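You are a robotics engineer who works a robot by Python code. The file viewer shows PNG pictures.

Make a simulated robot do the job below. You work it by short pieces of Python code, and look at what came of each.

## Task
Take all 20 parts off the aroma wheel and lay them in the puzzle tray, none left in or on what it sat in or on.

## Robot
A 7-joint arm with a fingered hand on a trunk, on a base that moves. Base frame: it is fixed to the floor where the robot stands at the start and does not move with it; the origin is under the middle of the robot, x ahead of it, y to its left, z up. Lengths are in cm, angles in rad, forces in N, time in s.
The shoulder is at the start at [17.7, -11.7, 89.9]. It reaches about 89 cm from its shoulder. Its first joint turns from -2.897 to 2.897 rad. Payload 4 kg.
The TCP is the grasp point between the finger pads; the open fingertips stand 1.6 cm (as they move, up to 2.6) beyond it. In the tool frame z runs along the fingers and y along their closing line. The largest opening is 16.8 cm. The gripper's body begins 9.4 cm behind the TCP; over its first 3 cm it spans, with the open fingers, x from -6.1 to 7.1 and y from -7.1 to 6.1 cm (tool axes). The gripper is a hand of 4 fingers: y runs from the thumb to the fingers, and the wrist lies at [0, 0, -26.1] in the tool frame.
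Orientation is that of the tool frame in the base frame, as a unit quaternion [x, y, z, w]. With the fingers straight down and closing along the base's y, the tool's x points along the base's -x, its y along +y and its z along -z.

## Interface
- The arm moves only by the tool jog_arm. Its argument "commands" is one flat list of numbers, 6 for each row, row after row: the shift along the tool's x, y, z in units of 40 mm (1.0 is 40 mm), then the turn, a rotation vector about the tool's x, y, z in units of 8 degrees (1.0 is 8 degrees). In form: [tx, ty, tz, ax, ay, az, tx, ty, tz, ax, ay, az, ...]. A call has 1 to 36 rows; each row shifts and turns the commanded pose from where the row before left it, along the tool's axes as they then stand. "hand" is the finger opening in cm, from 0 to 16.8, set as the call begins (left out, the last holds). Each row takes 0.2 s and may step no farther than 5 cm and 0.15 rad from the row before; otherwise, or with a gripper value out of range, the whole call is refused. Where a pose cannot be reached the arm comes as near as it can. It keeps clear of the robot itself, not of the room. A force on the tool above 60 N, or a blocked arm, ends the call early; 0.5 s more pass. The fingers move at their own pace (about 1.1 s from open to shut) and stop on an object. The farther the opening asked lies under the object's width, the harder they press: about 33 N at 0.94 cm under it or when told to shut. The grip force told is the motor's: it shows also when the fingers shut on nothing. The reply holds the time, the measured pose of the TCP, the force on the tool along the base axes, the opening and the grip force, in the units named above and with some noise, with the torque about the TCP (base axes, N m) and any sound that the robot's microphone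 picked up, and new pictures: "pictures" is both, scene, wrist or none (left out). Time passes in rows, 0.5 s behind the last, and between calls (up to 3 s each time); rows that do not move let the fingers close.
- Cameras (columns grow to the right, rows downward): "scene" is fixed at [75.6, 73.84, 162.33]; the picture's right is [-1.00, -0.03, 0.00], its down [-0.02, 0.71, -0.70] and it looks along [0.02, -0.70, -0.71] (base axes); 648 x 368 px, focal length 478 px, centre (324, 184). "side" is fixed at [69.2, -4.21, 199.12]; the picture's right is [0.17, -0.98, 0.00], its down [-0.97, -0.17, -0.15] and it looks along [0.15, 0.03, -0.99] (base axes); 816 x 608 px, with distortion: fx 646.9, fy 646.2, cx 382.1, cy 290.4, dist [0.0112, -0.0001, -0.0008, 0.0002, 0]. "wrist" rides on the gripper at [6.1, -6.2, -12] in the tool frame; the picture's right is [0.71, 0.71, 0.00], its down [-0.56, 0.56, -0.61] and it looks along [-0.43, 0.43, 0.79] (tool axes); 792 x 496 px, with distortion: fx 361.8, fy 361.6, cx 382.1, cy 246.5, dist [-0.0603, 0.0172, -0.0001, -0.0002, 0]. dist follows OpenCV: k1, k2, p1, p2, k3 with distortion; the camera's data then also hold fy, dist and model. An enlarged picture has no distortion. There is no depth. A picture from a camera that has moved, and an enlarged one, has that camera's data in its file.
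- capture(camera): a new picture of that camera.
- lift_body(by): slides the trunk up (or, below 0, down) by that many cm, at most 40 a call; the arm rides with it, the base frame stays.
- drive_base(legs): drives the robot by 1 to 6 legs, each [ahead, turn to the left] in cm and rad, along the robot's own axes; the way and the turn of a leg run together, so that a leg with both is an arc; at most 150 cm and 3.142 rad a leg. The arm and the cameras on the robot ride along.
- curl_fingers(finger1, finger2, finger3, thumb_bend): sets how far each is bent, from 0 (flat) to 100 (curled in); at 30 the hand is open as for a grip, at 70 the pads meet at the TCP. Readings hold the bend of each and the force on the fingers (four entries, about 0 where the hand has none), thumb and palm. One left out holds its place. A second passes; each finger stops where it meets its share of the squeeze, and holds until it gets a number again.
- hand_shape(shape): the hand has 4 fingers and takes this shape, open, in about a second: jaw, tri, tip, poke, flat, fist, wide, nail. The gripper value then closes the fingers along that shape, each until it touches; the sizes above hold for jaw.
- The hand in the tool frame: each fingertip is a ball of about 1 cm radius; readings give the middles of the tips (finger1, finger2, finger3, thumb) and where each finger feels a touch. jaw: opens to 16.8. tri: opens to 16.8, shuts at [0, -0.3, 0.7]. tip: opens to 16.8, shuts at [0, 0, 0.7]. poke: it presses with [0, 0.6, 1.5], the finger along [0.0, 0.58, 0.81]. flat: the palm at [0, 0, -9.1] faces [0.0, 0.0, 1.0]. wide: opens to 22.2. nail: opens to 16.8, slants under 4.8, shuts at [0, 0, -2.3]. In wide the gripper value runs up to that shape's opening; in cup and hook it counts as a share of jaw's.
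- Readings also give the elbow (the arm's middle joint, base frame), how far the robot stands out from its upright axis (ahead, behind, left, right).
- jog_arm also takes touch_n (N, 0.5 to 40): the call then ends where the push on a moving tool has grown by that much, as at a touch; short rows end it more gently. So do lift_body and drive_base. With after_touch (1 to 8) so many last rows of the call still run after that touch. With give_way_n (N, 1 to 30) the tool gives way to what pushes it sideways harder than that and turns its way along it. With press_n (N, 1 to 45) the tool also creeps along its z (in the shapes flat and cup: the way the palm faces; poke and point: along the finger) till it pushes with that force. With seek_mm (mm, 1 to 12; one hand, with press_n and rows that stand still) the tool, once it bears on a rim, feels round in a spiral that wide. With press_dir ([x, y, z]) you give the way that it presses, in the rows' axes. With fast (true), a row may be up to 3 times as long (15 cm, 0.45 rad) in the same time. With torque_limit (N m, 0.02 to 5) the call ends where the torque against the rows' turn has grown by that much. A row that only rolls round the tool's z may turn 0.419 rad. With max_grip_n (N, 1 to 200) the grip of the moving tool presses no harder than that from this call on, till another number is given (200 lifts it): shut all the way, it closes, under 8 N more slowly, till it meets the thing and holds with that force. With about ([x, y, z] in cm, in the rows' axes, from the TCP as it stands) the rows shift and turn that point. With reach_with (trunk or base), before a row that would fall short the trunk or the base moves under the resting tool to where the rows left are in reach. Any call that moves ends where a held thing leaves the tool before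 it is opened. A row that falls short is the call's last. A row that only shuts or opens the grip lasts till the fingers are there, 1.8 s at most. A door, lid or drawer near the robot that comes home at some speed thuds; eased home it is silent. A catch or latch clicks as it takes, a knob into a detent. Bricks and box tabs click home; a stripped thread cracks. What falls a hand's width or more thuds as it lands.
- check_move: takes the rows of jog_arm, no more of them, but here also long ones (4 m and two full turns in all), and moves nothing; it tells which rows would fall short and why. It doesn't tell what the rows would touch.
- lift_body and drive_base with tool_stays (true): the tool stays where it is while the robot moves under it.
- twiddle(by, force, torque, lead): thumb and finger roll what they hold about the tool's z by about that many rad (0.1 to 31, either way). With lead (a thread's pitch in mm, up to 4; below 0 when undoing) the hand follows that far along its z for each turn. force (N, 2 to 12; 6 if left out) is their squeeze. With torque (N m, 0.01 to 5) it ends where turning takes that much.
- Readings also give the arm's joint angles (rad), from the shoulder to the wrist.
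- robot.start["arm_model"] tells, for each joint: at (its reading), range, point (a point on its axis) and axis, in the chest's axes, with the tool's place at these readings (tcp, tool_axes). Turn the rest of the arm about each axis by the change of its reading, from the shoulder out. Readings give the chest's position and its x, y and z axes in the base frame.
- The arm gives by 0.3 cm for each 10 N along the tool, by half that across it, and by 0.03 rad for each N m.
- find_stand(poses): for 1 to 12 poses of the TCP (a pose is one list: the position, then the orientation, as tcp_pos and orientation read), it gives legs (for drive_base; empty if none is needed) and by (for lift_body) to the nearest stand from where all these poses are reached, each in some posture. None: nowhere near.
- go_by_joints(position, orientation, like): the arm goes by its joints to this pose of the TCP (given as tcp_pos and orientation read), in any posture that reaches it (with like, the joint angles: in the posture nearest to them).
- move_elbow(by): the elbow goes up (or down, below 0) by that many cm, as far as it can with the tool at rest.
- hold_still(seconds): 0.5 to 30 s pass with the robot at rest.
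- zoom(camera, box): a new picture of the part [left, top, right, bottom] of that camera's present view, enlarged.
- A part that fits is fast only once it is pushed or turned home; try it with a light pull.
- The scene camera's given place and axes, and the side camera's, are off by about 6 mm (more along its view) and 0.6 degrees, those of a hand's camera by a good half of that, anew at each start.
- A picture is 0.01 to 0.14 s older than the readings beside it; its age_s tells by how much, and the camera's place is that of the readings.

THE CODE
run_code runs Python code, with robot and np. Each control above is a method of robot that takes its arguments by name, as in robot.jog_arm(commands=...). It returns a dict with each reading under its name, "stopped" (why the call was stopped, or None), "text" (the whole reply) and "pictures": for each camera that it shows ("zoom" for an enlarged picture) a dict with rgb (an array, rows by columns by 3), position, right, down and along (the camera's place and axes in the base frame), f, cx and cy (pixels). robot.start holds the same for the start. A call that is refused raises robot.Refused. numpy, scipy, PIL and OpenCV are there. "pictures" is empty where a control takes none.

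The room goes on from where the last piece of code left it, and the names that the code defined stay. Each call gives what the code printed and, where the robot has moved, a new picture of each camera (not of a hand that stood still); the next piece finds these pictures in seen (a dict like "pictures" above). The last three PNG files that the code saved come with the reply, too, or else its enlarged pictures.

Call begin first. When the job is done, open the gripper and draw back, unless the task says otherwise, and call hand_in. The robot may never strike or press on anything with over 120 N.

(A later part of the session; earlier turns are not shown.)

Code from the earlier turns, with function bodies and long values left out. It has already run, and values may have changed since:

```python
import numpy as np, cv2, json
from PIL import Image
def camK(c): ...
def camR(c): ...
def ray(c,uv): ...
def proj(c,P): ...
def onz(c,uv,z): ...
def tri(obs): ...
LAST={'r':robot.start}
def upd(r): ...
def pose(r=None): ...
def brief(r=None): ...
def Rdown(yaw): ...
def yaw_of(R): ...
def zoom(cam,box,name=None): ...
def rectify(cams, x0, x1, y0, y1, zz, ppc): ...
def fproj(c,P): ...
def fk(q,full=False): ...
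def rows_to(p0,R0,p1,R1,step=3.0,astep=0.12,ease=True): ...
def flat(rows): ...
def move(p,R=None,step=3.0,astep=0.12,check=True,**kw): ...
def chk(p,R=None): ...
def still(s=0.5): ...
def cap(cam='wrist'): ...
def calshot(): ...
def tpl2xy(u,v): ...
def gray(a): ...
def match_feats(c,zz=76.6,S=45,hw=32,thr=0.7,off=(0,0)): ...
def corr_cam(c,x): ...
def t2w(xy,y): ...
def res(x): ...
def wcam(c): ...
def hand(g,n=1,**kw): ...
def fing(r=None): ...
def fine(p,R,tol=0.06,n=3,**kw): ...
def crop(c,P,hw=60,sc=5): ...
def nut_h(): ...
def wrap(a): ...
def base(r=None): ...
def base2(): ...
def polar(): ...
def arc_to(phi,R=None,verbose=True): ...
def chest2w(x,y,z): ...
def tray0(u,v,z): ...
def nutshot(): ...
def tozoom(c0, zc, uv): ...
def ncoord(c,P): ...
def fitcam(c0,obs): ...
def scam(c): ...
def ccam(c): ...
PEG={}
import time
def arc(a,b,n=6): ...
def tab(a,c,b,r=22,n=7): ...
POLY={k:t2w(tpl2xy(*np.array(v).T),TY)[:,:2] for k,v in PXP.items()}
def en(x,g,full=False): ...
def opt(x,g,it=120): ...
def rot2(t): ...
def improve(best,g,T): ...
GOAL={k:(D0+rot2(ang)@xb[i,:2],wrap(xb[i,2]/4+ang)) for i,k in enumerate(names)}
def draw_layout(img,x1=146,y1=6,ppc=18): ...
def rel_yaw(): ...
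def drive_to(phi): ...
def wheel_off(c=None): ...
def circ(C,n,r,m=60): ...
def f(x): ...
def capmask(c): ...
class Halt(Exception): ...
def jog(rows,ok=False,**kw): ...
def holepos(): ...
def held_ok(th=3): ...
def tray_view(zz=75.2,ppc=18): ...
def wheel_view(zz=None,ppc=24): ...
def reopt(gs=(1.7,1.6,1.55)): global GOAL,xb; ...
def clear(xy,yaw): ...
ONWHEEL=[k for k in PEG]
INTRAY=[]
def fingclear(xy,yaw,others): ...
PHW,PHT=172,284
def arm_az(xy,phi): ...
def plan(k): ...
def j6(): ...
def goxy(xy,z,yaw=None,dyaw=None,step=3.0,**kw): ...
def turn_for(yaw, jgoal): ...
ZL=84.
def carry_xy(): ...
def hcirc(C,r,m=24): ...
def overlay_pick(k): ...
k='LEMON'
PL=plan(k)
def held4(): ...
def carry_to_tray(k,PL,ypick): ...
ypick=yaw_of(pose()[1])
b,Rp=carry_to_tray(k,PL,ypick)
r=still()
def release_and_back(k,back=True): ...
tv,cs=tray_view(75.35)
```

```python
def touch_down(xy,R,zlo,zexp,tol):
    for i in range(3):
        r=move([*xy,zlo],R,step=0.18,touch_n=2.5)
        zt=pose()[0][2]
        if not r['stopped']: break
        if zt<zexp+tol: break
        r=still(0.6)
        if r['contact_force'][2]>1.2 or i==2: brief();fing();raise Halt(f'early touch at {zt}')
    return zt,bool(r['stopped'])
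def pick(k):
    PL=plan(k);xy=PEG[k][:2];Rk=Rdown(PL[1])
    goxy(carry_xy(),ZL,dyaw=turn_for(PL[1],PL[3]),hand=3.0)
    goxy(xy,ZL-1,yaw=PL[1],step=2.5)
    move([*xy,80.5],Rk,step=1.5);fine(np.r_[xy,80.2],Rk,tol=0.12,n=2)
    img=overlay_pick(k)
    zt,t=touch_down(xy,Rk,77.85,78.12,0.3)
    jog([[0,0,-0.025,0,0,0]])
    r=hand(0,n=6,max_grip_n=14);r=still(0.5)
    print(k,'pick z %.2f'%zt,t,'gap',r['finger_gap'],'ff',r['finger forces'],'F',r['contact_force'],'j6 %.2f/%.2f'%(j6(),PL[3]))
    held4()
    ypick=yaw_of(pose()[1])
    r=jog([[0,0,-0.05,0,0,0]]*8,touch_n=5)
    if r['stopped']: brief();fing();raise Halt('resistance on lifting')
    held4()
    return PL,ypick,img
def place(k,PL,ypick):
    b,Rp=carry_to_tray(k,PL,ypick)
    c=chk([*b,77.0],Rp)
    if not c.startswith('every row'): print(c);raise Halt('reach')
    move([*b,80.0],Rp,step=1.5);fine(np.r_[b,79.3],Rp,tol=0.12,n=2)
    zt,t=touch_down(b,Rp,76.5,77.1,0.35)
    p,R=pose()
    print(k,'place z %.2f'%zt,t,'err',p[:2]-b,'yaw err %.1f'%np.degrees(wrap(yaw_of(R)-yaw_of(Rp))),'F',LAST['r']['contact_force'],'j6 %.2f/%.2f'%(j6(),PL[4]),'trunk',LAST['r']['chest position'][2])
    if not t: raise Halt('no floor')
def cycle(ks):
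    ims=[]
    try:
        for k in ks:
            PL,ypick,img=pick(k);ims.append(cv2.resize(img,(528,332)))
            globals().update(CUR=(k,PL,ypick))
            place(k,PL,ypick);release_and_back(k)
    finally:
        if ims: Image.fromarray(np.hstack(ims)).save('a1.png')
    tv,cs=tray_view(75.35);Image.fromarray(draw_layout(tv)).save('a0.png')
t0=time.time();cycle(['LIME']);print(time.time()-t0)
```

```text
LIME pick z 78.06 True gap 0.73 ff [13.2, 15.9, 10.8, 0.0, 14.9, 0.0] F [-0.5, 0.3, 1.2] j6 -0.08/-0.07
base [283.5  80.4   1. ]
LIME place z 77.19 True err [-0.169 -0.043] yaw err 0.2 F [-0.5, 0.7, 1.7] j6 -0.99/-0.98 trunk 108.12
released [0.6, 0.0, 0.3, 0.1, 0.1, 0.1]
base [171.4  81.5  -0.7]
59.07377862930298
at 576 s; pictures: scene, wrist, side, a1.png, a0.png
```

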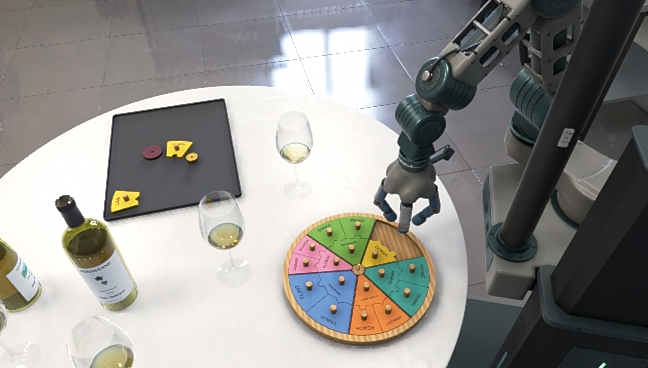

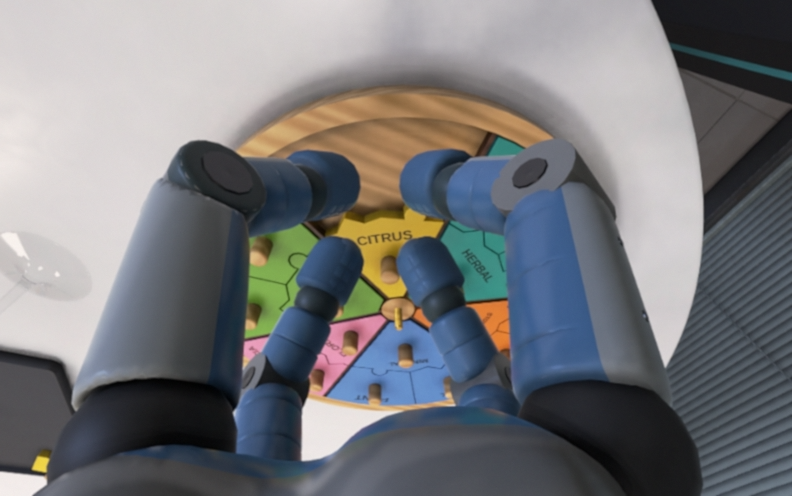

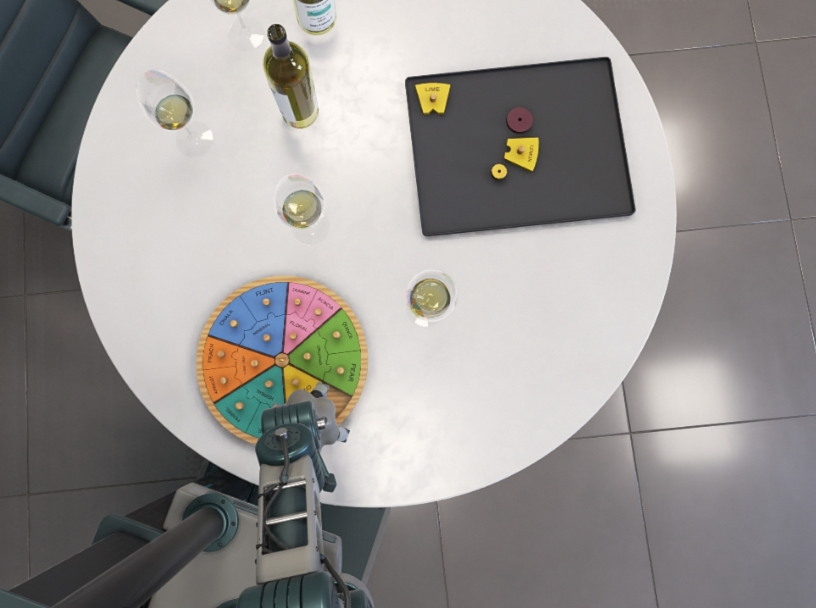

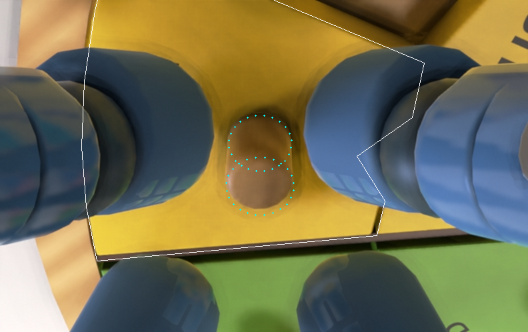

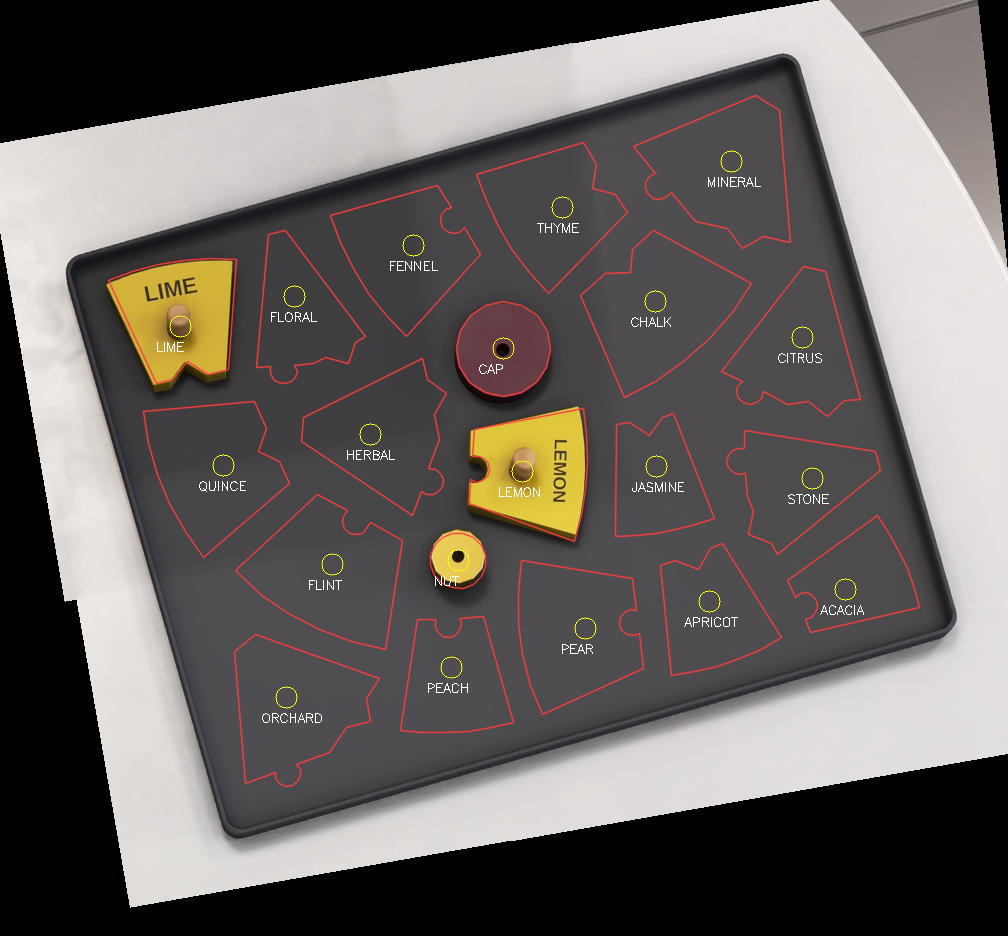

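```python
cycle(['THYME','FENNEL'])
```

```text
THYME pick z 78.08 True gap 0.94 ff [8.0, 9.6, 8.8, 0.0, 10.1, 0.0] F [-1.0, -0.2, 0.2] j6 -1.60/-1.59
base [283.9  81.3  -0.3]
THYME place z 77.19 True err [0.056 0.062] yaw err 0.1 F [-0.2, 0.0, 1.4] j6 0.52/0.59 trunk 107.8
released [0.0, 0.0, 0.0, 0.0, 0.4, 0.0]
base [173.1  79.9  -1.1]
FENNEL pick z 78.06 True gap 0.94 ff [12.2, 13.7, 13.0, 0.0, 12.7, 0.0] F [0.1, 0.8, -0.2] j6 -1.16/-1.22
base [284.9  80.3   0.8]
FENNEL place z 77.15 True err [ 0.173 -0.037] yaw err -0.0 F [-0.1, -0.1, 0.9] j6 0.26/0.29 trunk 107.87
released [1.1, 0.4, 0.8, 0.1, 0.0, 0.0]
base [171.6  81.9   0.2]
at 700 s; pictures: scene, wrist, side, a1.png, a0.png
```

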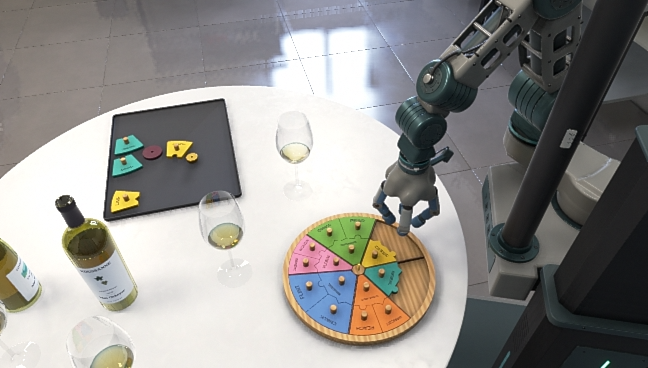

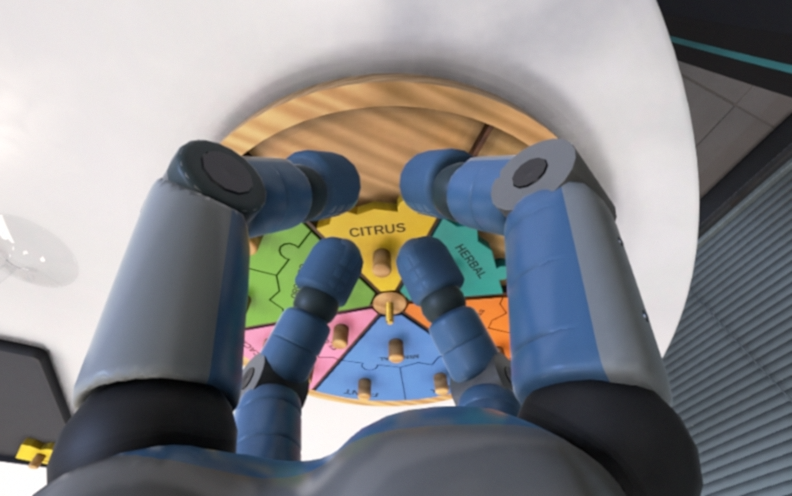

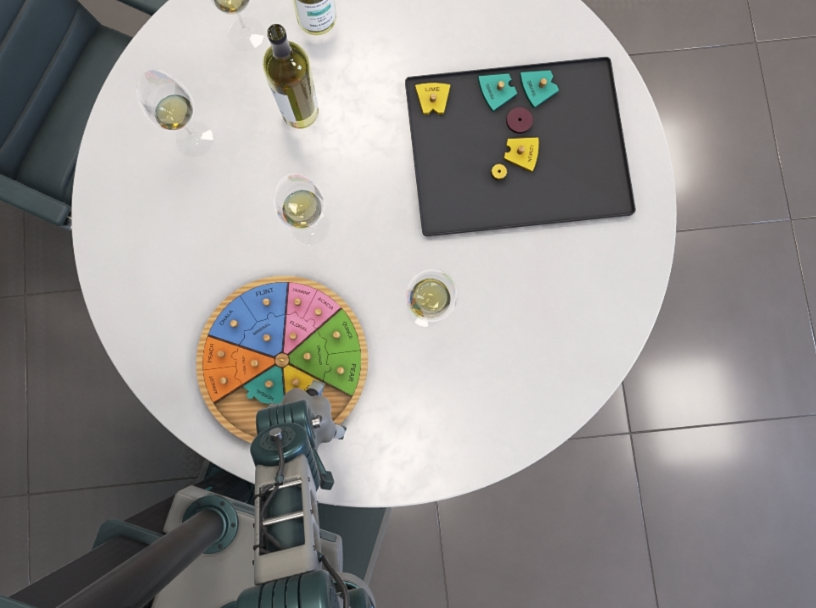

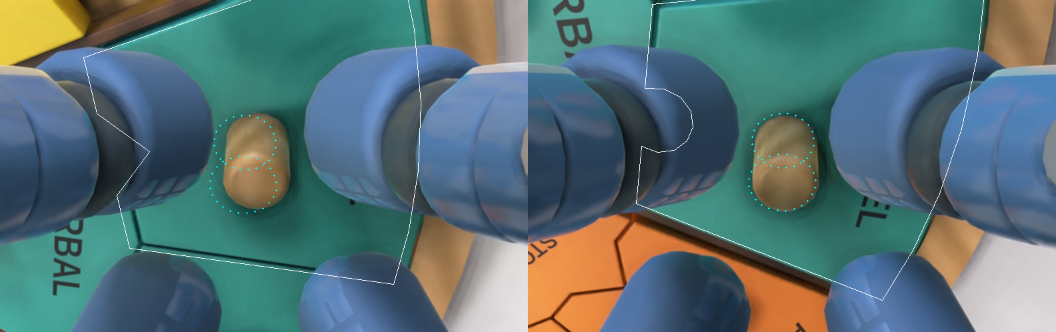

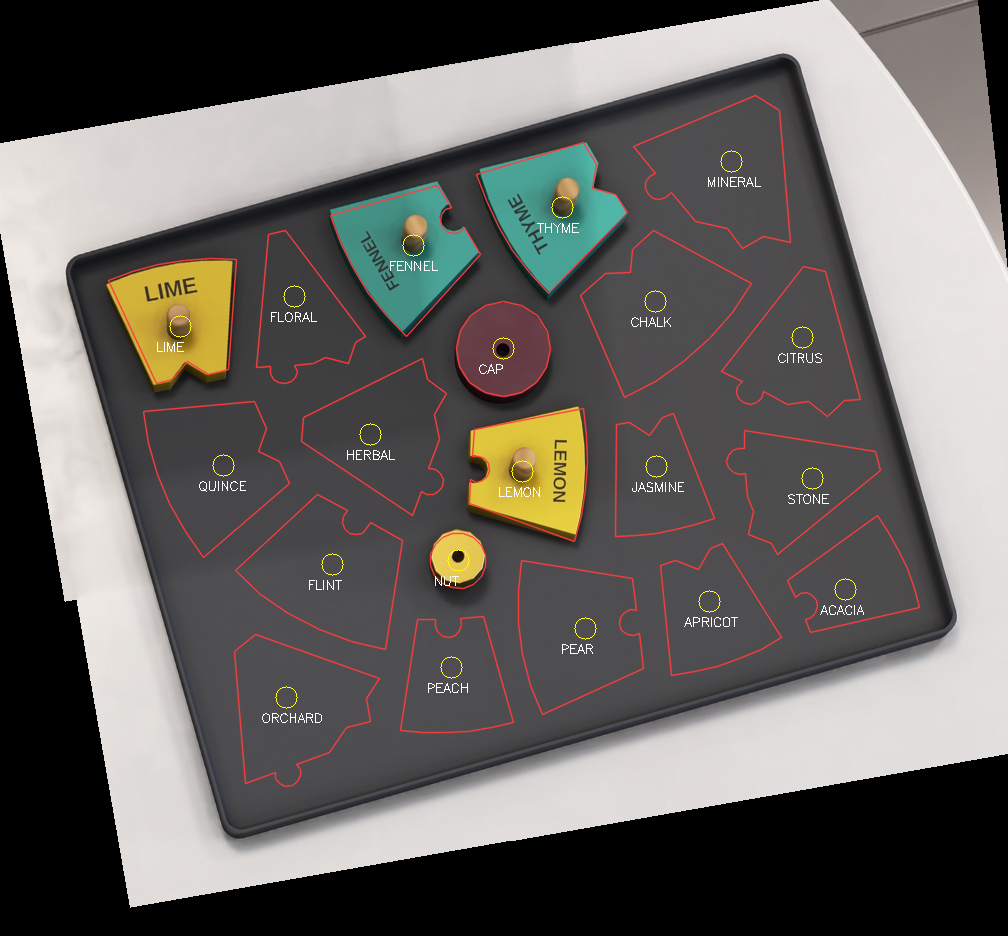

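```python
def drive_to(phi):
    ph0=polar()[0];n=int(np.ceil(abs(phi-ph0)/42));rr=[]
    for i in range(1,n+1):
        r=arc_to(ph0+(phi-ph0)*i/n,verbose=False)
        pl=polar();rr.append(round(float(pl[1]),1))
        if 'sound' in r['text']: print(r['text'])
        if r['stopped'] or pl[1]<78.8: print('DRIVE',r['stopped'],pl);raise Halt('drive')
    print('base',np.round(polar(),1),rr)
cycle(['APRICOT','PEACH'])
```

```text
APRICOT pick z 78.07 True gap 1.07 ff [12.8, 12.4, 12.2, 0.1, 12.2, 0.0] F [-0.2, -0.3, -0.1] j6 -0.59/-0.59
base [284.2  81.2  -1.2] [80.2, 81.5, 81.2]
APRICOT place z 77.09 True err [-0.013 -0.066] yaw err 0.1 F [0.1, -0.5, 0.4] j6 -0.35/-0.35 trunk 107.89
released [0.2, 0.2, 0.3, 0.1, 0.6, 0.0]
base [172.1  81.1   1.2] [81.0, 80.5, 81.1]
PEACH pick z 78.14 True gap 0.82 ff [9.6, 9.1, 7.7, 0.1, 9.8, 0.0] F [-0.1, -1.0, 0.0] j6 -0.33/-0.33
base [284.   80.2  -0.1] [80.9, 81.6, 80.2]
PEACH place z 77.22 True err [0.087 0.155] yaw err -0.2 F [1.0, -0.2, 1.7] j6 -0.40/-0.38 trunk 107.83
released [0.0, 0.0, 0.1, 0.0, 0.1, 0.0]
base [171.7  80.8  -1.4] [81.3, 81.6, 80.8]
at 817 s; pictures: scene, wrist, side, a1.png, a0.png
```

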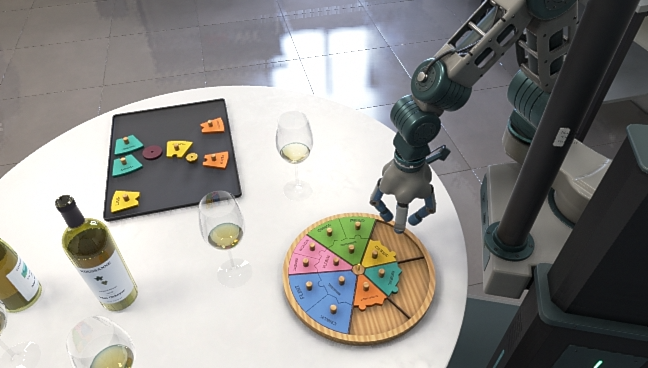

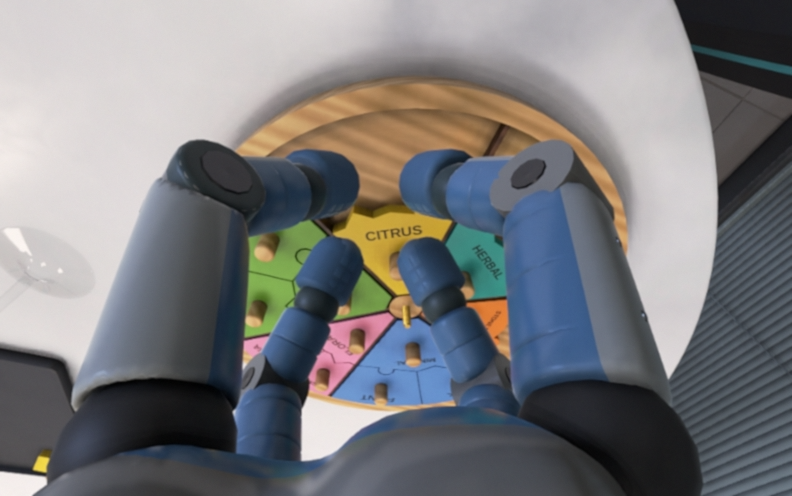

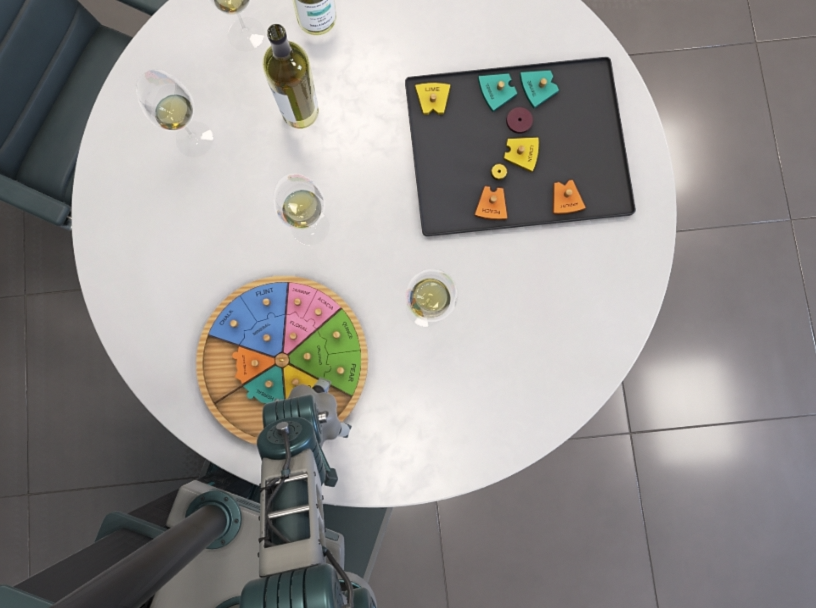

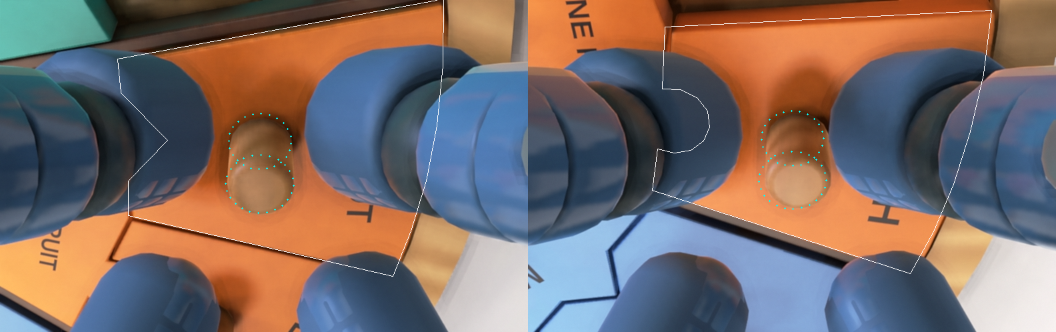

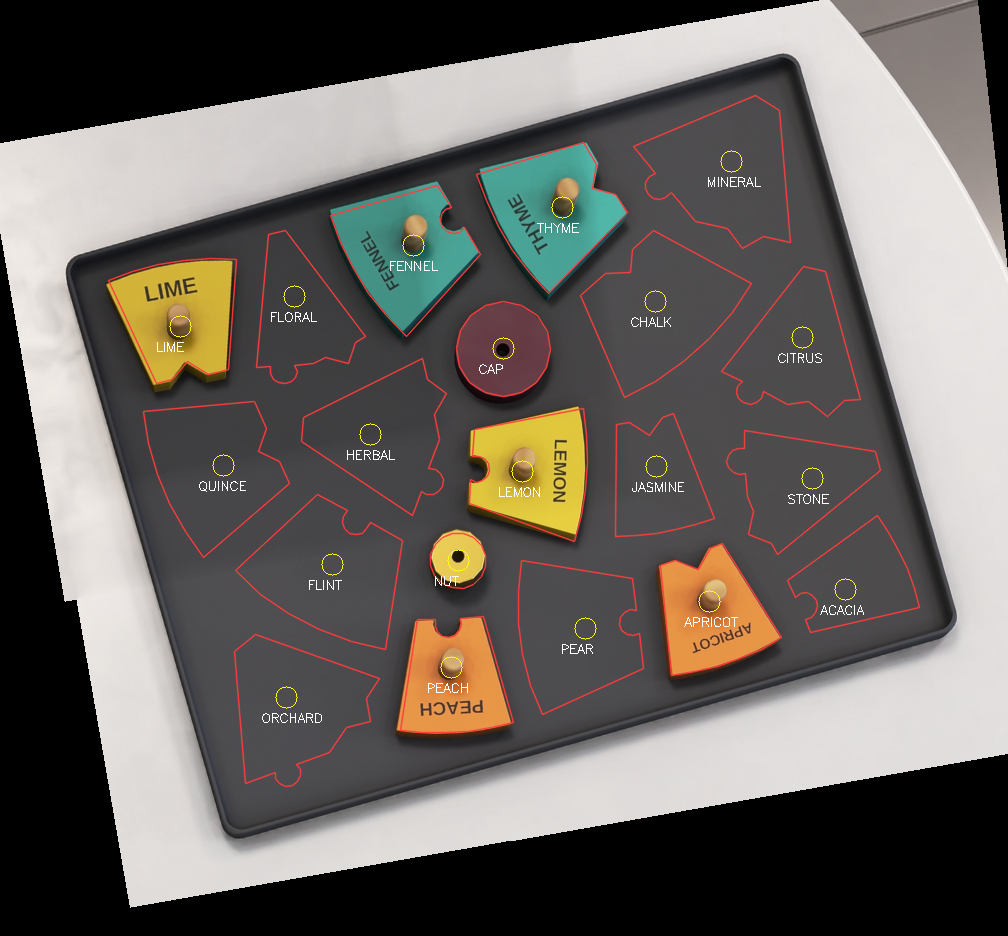

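```python
cycle(['CHALK','PEAR'])
```

```text
CHALK pick z 78.03 True gap 1.01 ff [9.4, 9.7, 8.6, 0.0, 8.4, 0.1] F [0.3, 0.3, -0.5] j6 0.18/0.19
base [284.   81.2   0.3] [81.1, 80.4, 81.2]
CHALK place z 77.11 True err [-0.068  0.065] yaw err -0.0 F [0.3, 0.5, 0.7] j6 -1.18/-1.16 trunk 107.83
released [0.2, 0.2, 0.1, 0.0, 0.2, 0.0]
base [171.7  81.1  -0.1] [81.1, 80.2, 81.1]
PEAR pick z 78.11 True gap 0.83 ff [8.9, 8.7, 9.0, 0.0, 8.7, 0.1] F [-0.4, 0.0, 0.0] j6 0.06/0.09
base [285.1  81.2  -0.9] [80.7, 80.9, 81.2]
PEAR place z 77.16 True err [-0.086  0.183] yaw err 0.1 F [-0.2, 0.0, 0.4] j6 -1.12/-1.13 trunk 107.77
released [0.0, 0.0, 0.0, 0.0, 0.0, 0.1]
base [172.4  80.9   0.1] [81.1, 80.6, 80.9]
at 932 s; pictures: scene, wrist, side, a1.png, a0.png
```

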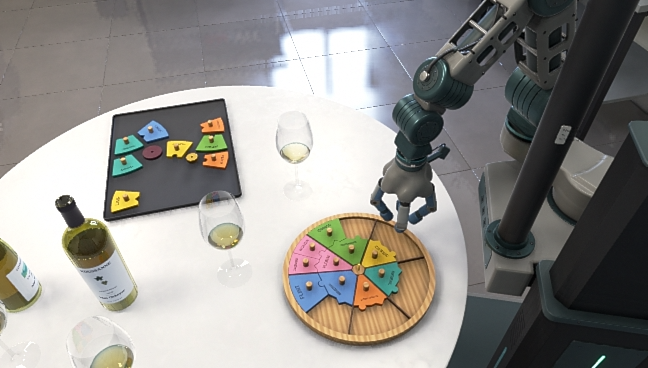

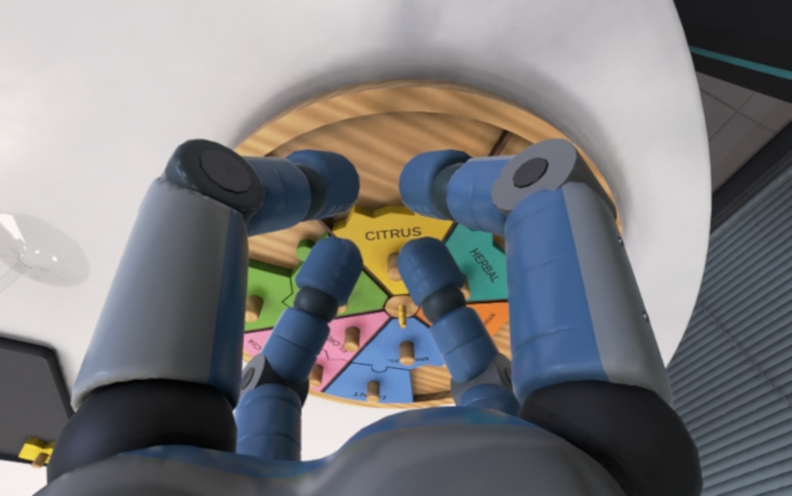

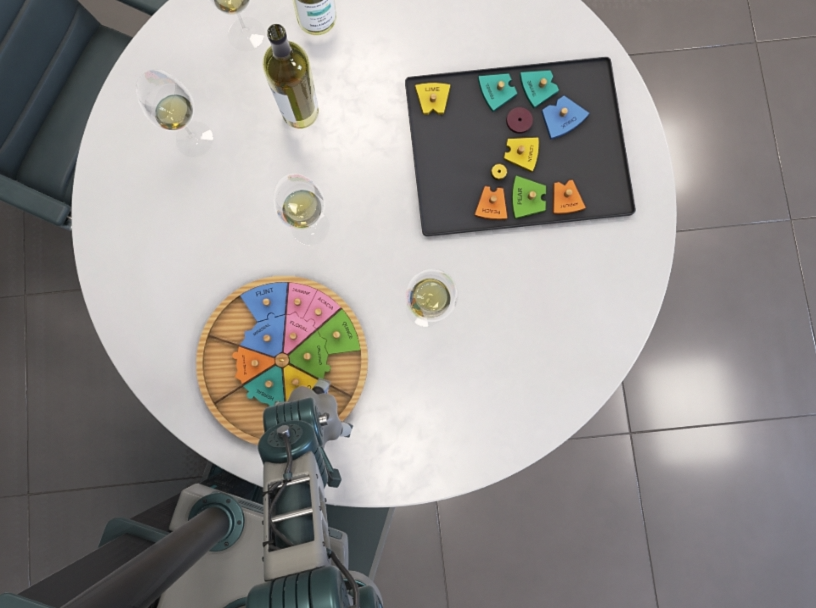

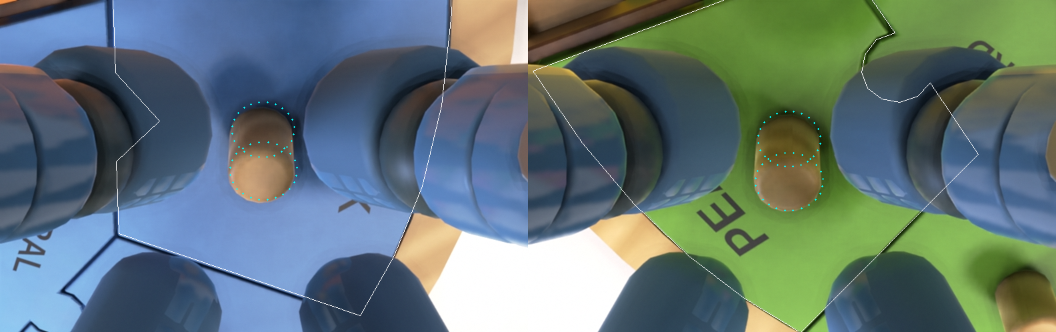

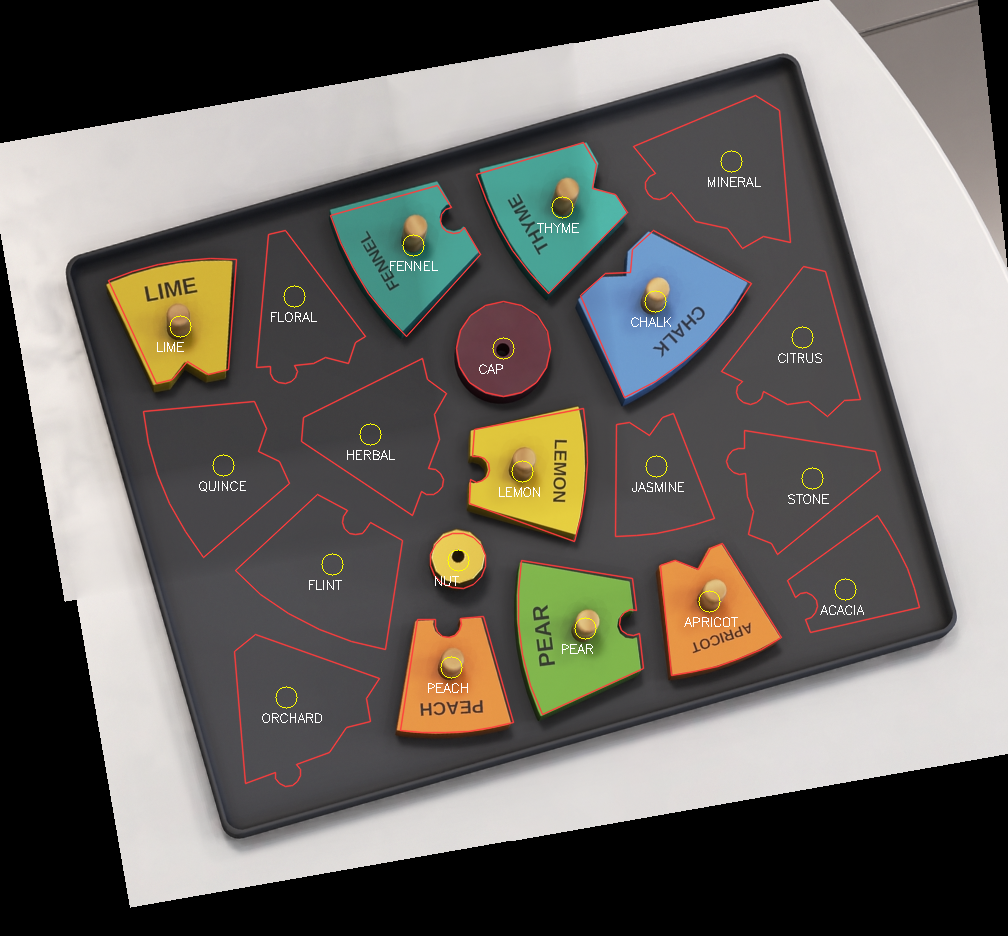

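```python
cycle(['QUINCE','FLINT'])
```

```text
QUINCE pick z 77.93 True gap 0.93 ff [10.5, 11.7, 9.9, 0.0, 12.4, 0.0] F [-0.1, -0.1, -0.1] j6 0.13/0.14
base [284.   81.4  -0.2] [81.5, 80.8, 81.4]
QUINCE place z 77.22 True err [-0.37   0.208] yaw err -0.4 F [0.1, -0.2, 1.3] j6 -1.16/-1.17 trunk 107.92
released [1.1, 0.1, 1.0, 0.0, 0.0, 0.0]
base [170.8  81.3   0.8] [81.3, 81.0, 81.3]
FLINT pick z 78.14 True gap 0.79 ff [9.5, 9.3, 9.6, 0.0, 9.2, 0.0] F [0.4, -0.2, -0.4] j6 -0.22/-0.17
base [283.9  80.8  -0.2] [81.2, 80.6, 80.8]
FLINT place z 77.17 True err [-0.009  0.21 ] yaw err -0.1 F [0.9, 0.1, 0.6] j6 -0.81/-0.80 trunk 107.88
released [0.0, 0.0, 0.1, 0.0, 0.8, 0.1]
base [171.9  80.8  -0.6] [81.2, 80.7, 80.8]
at 1050 s; pictures: scene, wrist, side, a1.png, a0.png
```

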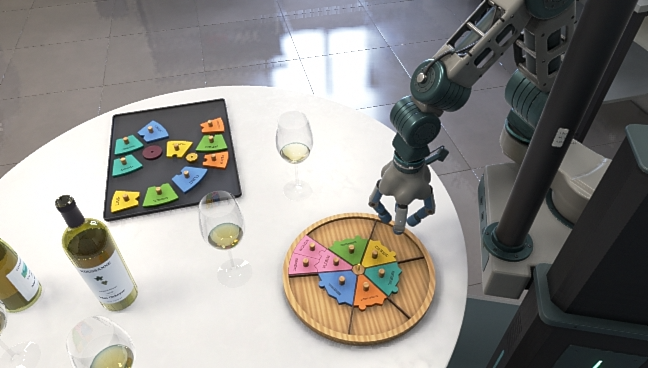

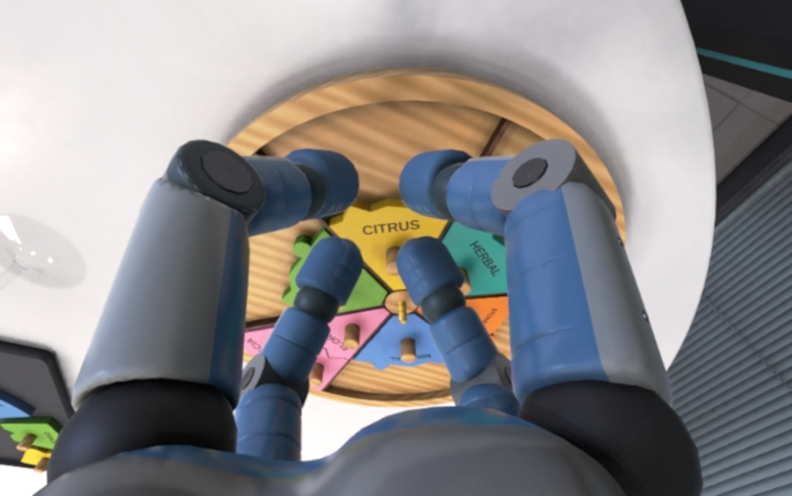

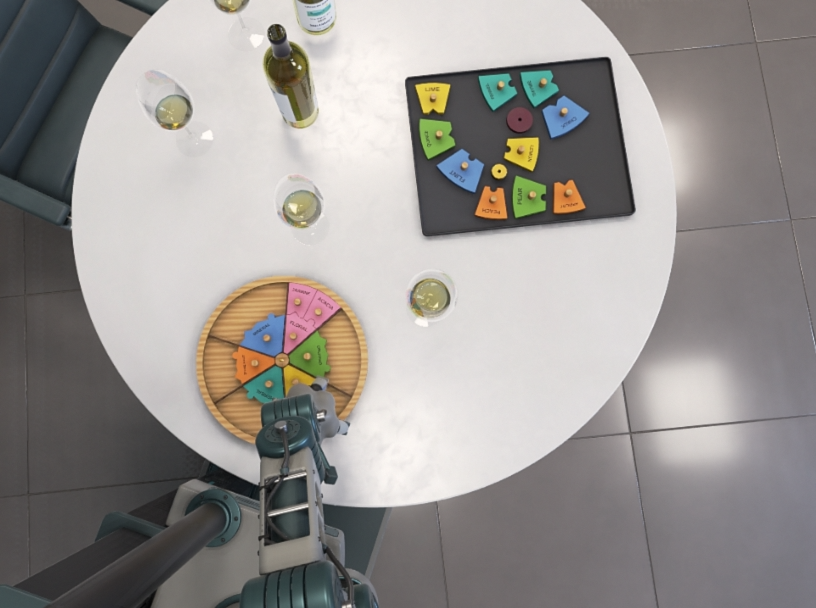

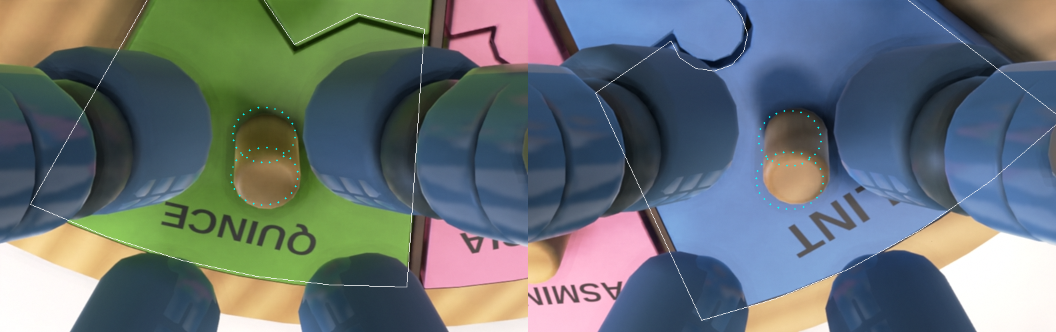

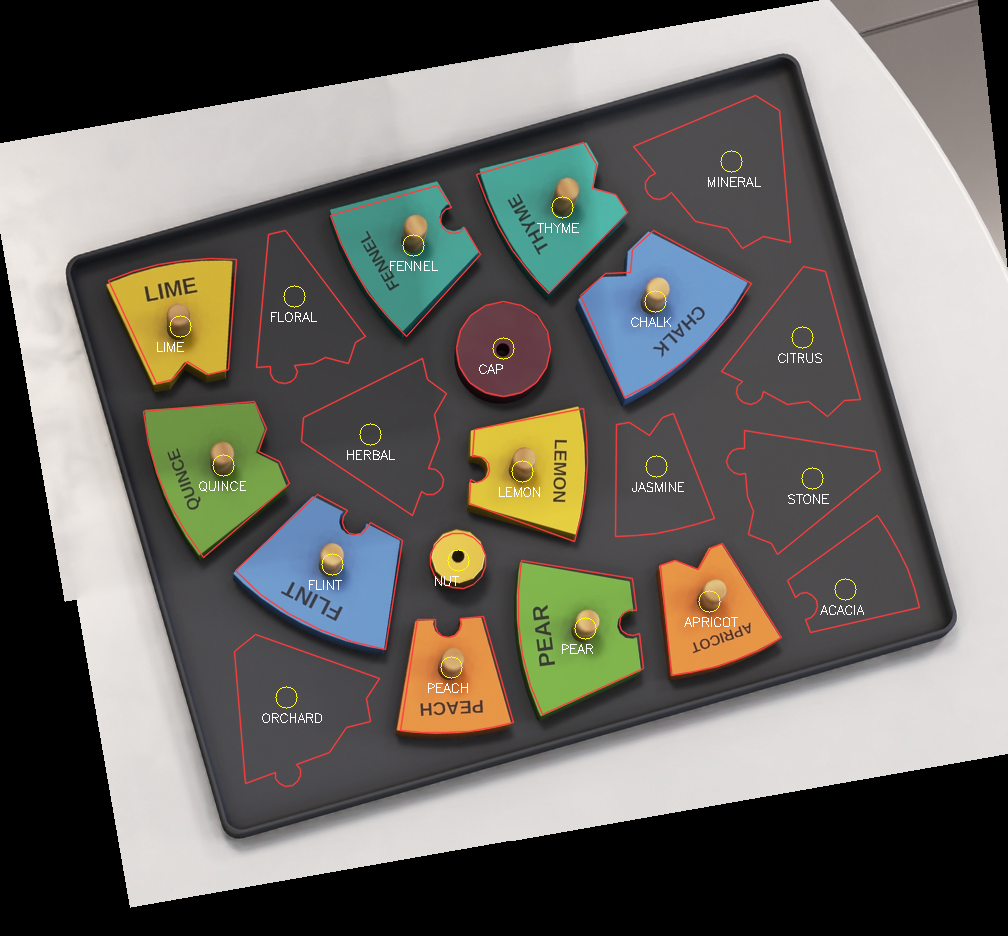

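```python
cycle(['ACACIA','JASMINE'])
```

```text
ACACIA pick z 78.03 False gap 0.75 ff [9.3, 13.6, 12.9, 0.0, 13.8, 0.0] F [0.4, 0.5, 0.2] j6 -1.97/-1.95
base [283.8  81.7   0.3] [80.8, 81.0, 81.7]
ACACIA place z 77.18 True err [-0.047  0.005] yaw err 0.3 F [-0.2, 0.3, 0.2] j6 0.96/1.00 trunk 107.73
released [0.0, 0.1, 0.3, 0.0, 0.3, 0.0]
base [171.9  81.1   0.9] [80.9, 80.8, 81.1]
JASMINE pick z 78.03 True gap 0.91 ff [9.0, 10.0, 10.5, 0.0, 9.7, 0.1] F [0.2, -0.8, 0.2] j6 0.27/0.30
base [284.4  80.9  -1.3] [81.7, 80.6, 80.9]
JASMINE place z 77.16 True err [-0.139  0.026] yaw err 0.0 F [1.0, 0.5, 0.6] j6 -1.23/-1.25 trunk 107.96
released [0.0, 0.9, 0.0, 0.1, 0.1, 0.0]
base [172.   80.8  -0.6] [80.9, 81.3, 80.8]
at 1171 s; pictures: scene, wrist, side, a1.png, a0.png
```

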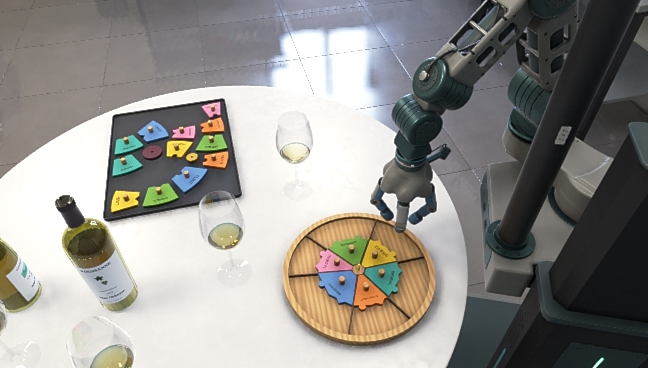

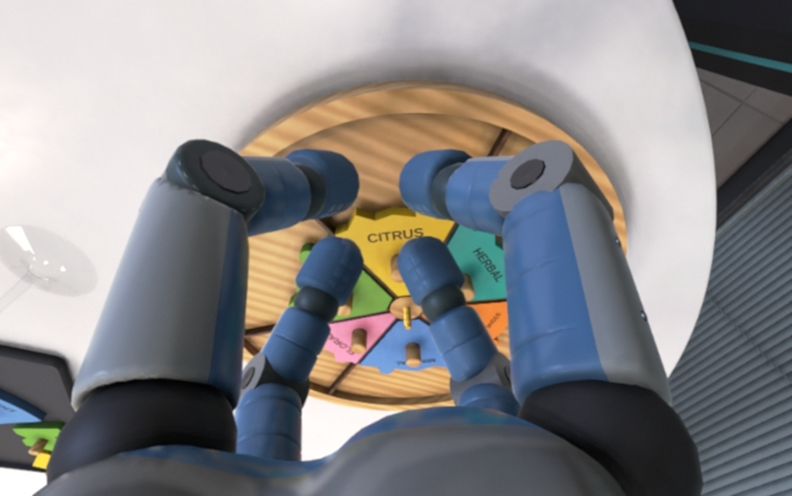

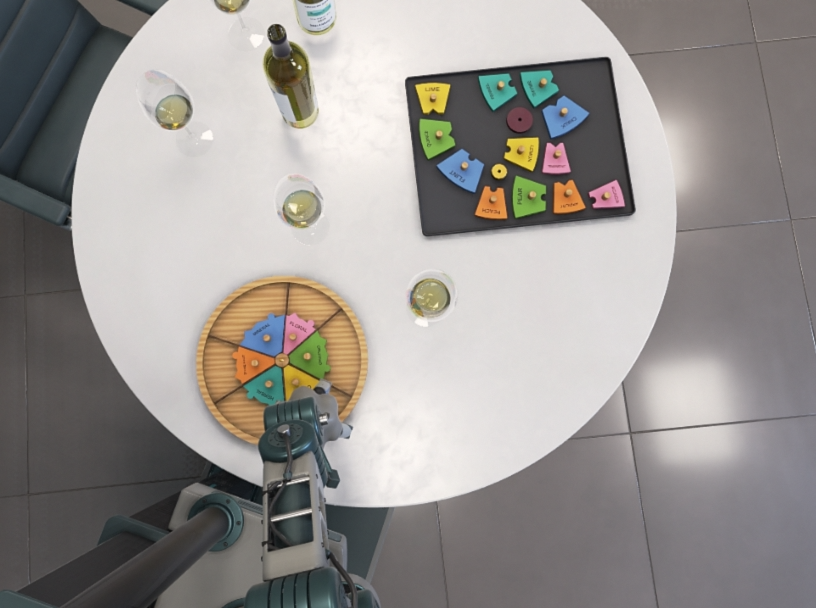

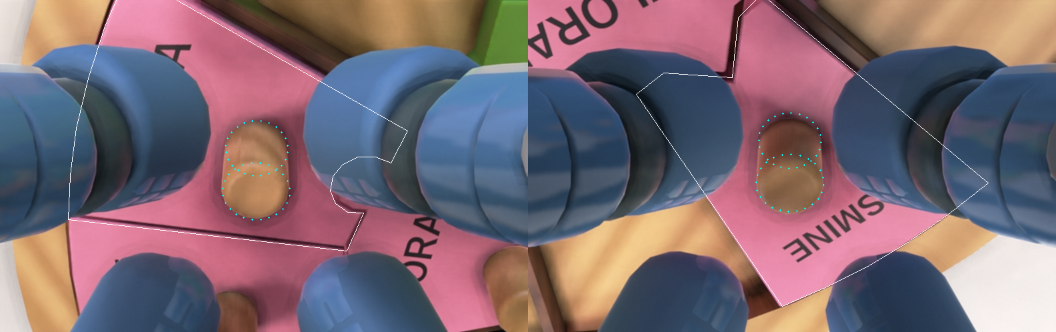

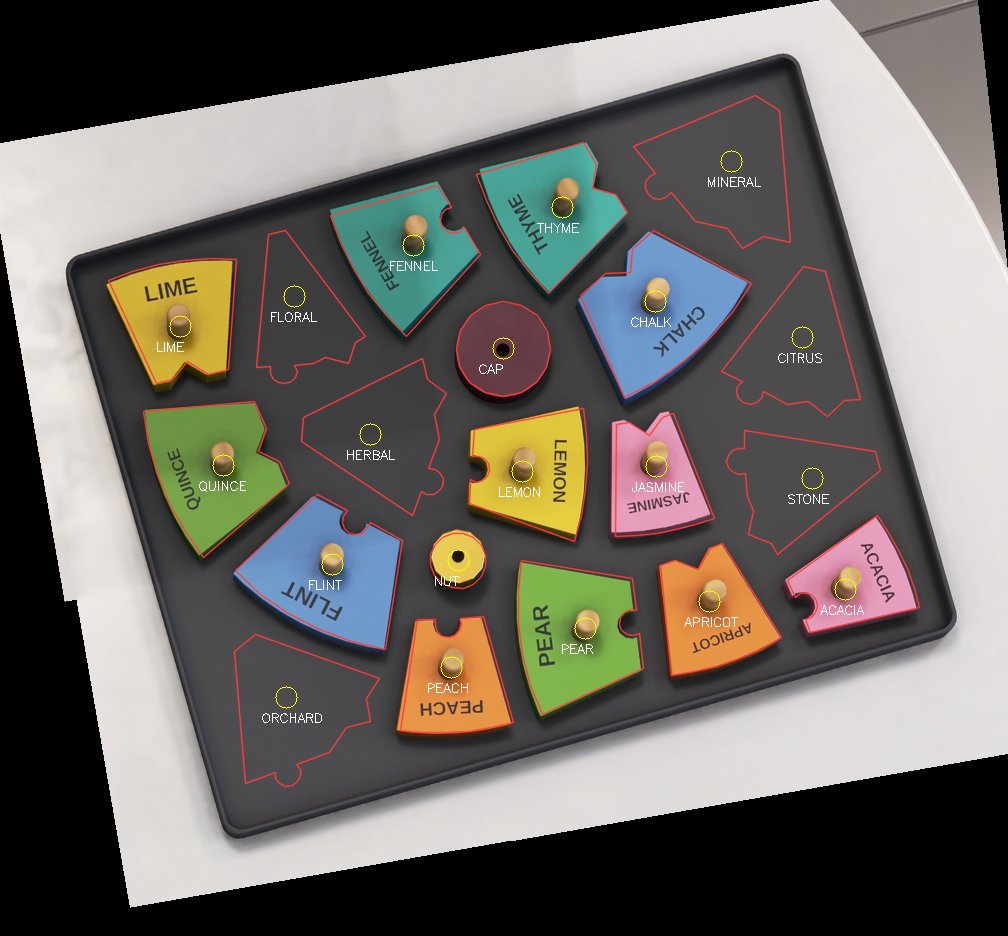

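```python
wv,wcs=wheel_view()
for k in ONWHEEL:
    cv2.polylines(wv,[(np.c_[(32.5-POLY[k][:,1])*24,(87.5-POLY[k][:,0])*24]*16-8).astype(np.int32)],True,(255,255,255),1,cv2.LINE_AA,4)
    b=plan(k);print(k,np.round(np.degrees(b[1:5])),np.round(b[5:],1))
Image.fromarray(wv).save('a2.png')
cycle(['STONE'])
```

```text
MINERAL [-31.  74. -31. -57.] [11.8  0.3]
FLORAL [ -97.  115.   29. -102.] [10.4  0.2]
ORCHARD [  4. -66. -73.  93.] [5.9 0.2]
CITRUS [  57.    1. -121.   35.] [13.9  0.3]
HERBAL [ -5.  97. -52. -74.] [19.9  0.2]
STONE [  2.  -0. -58.  47.] [17.   0.4]
STONE pick z 78.00 True gap 0.92 ff [10.7, 13.1, 12.9, 0.0, 13.5, 0.1] F [0.2, 0.7, 0.0] j6 -1.00/-1.01
base [284.2  80.4   1.3] [81.4, 81.5, 80.4]
STONE place z 77.24 True err [-0.064 -0.048] yaw err -0.1 F [-0.5, -1.0, 0.7] j6 0.84/0.82 trunk 107.81
released [0.0, 0.4, 0.1, 0.0, 0.0, 0.1]
base [172.1  81.2  -1.4] [80.5, 81.3, 81.2]
at 1228 s; pictures: scene, wrist, side, a2.png, a1.png, a0.png
```

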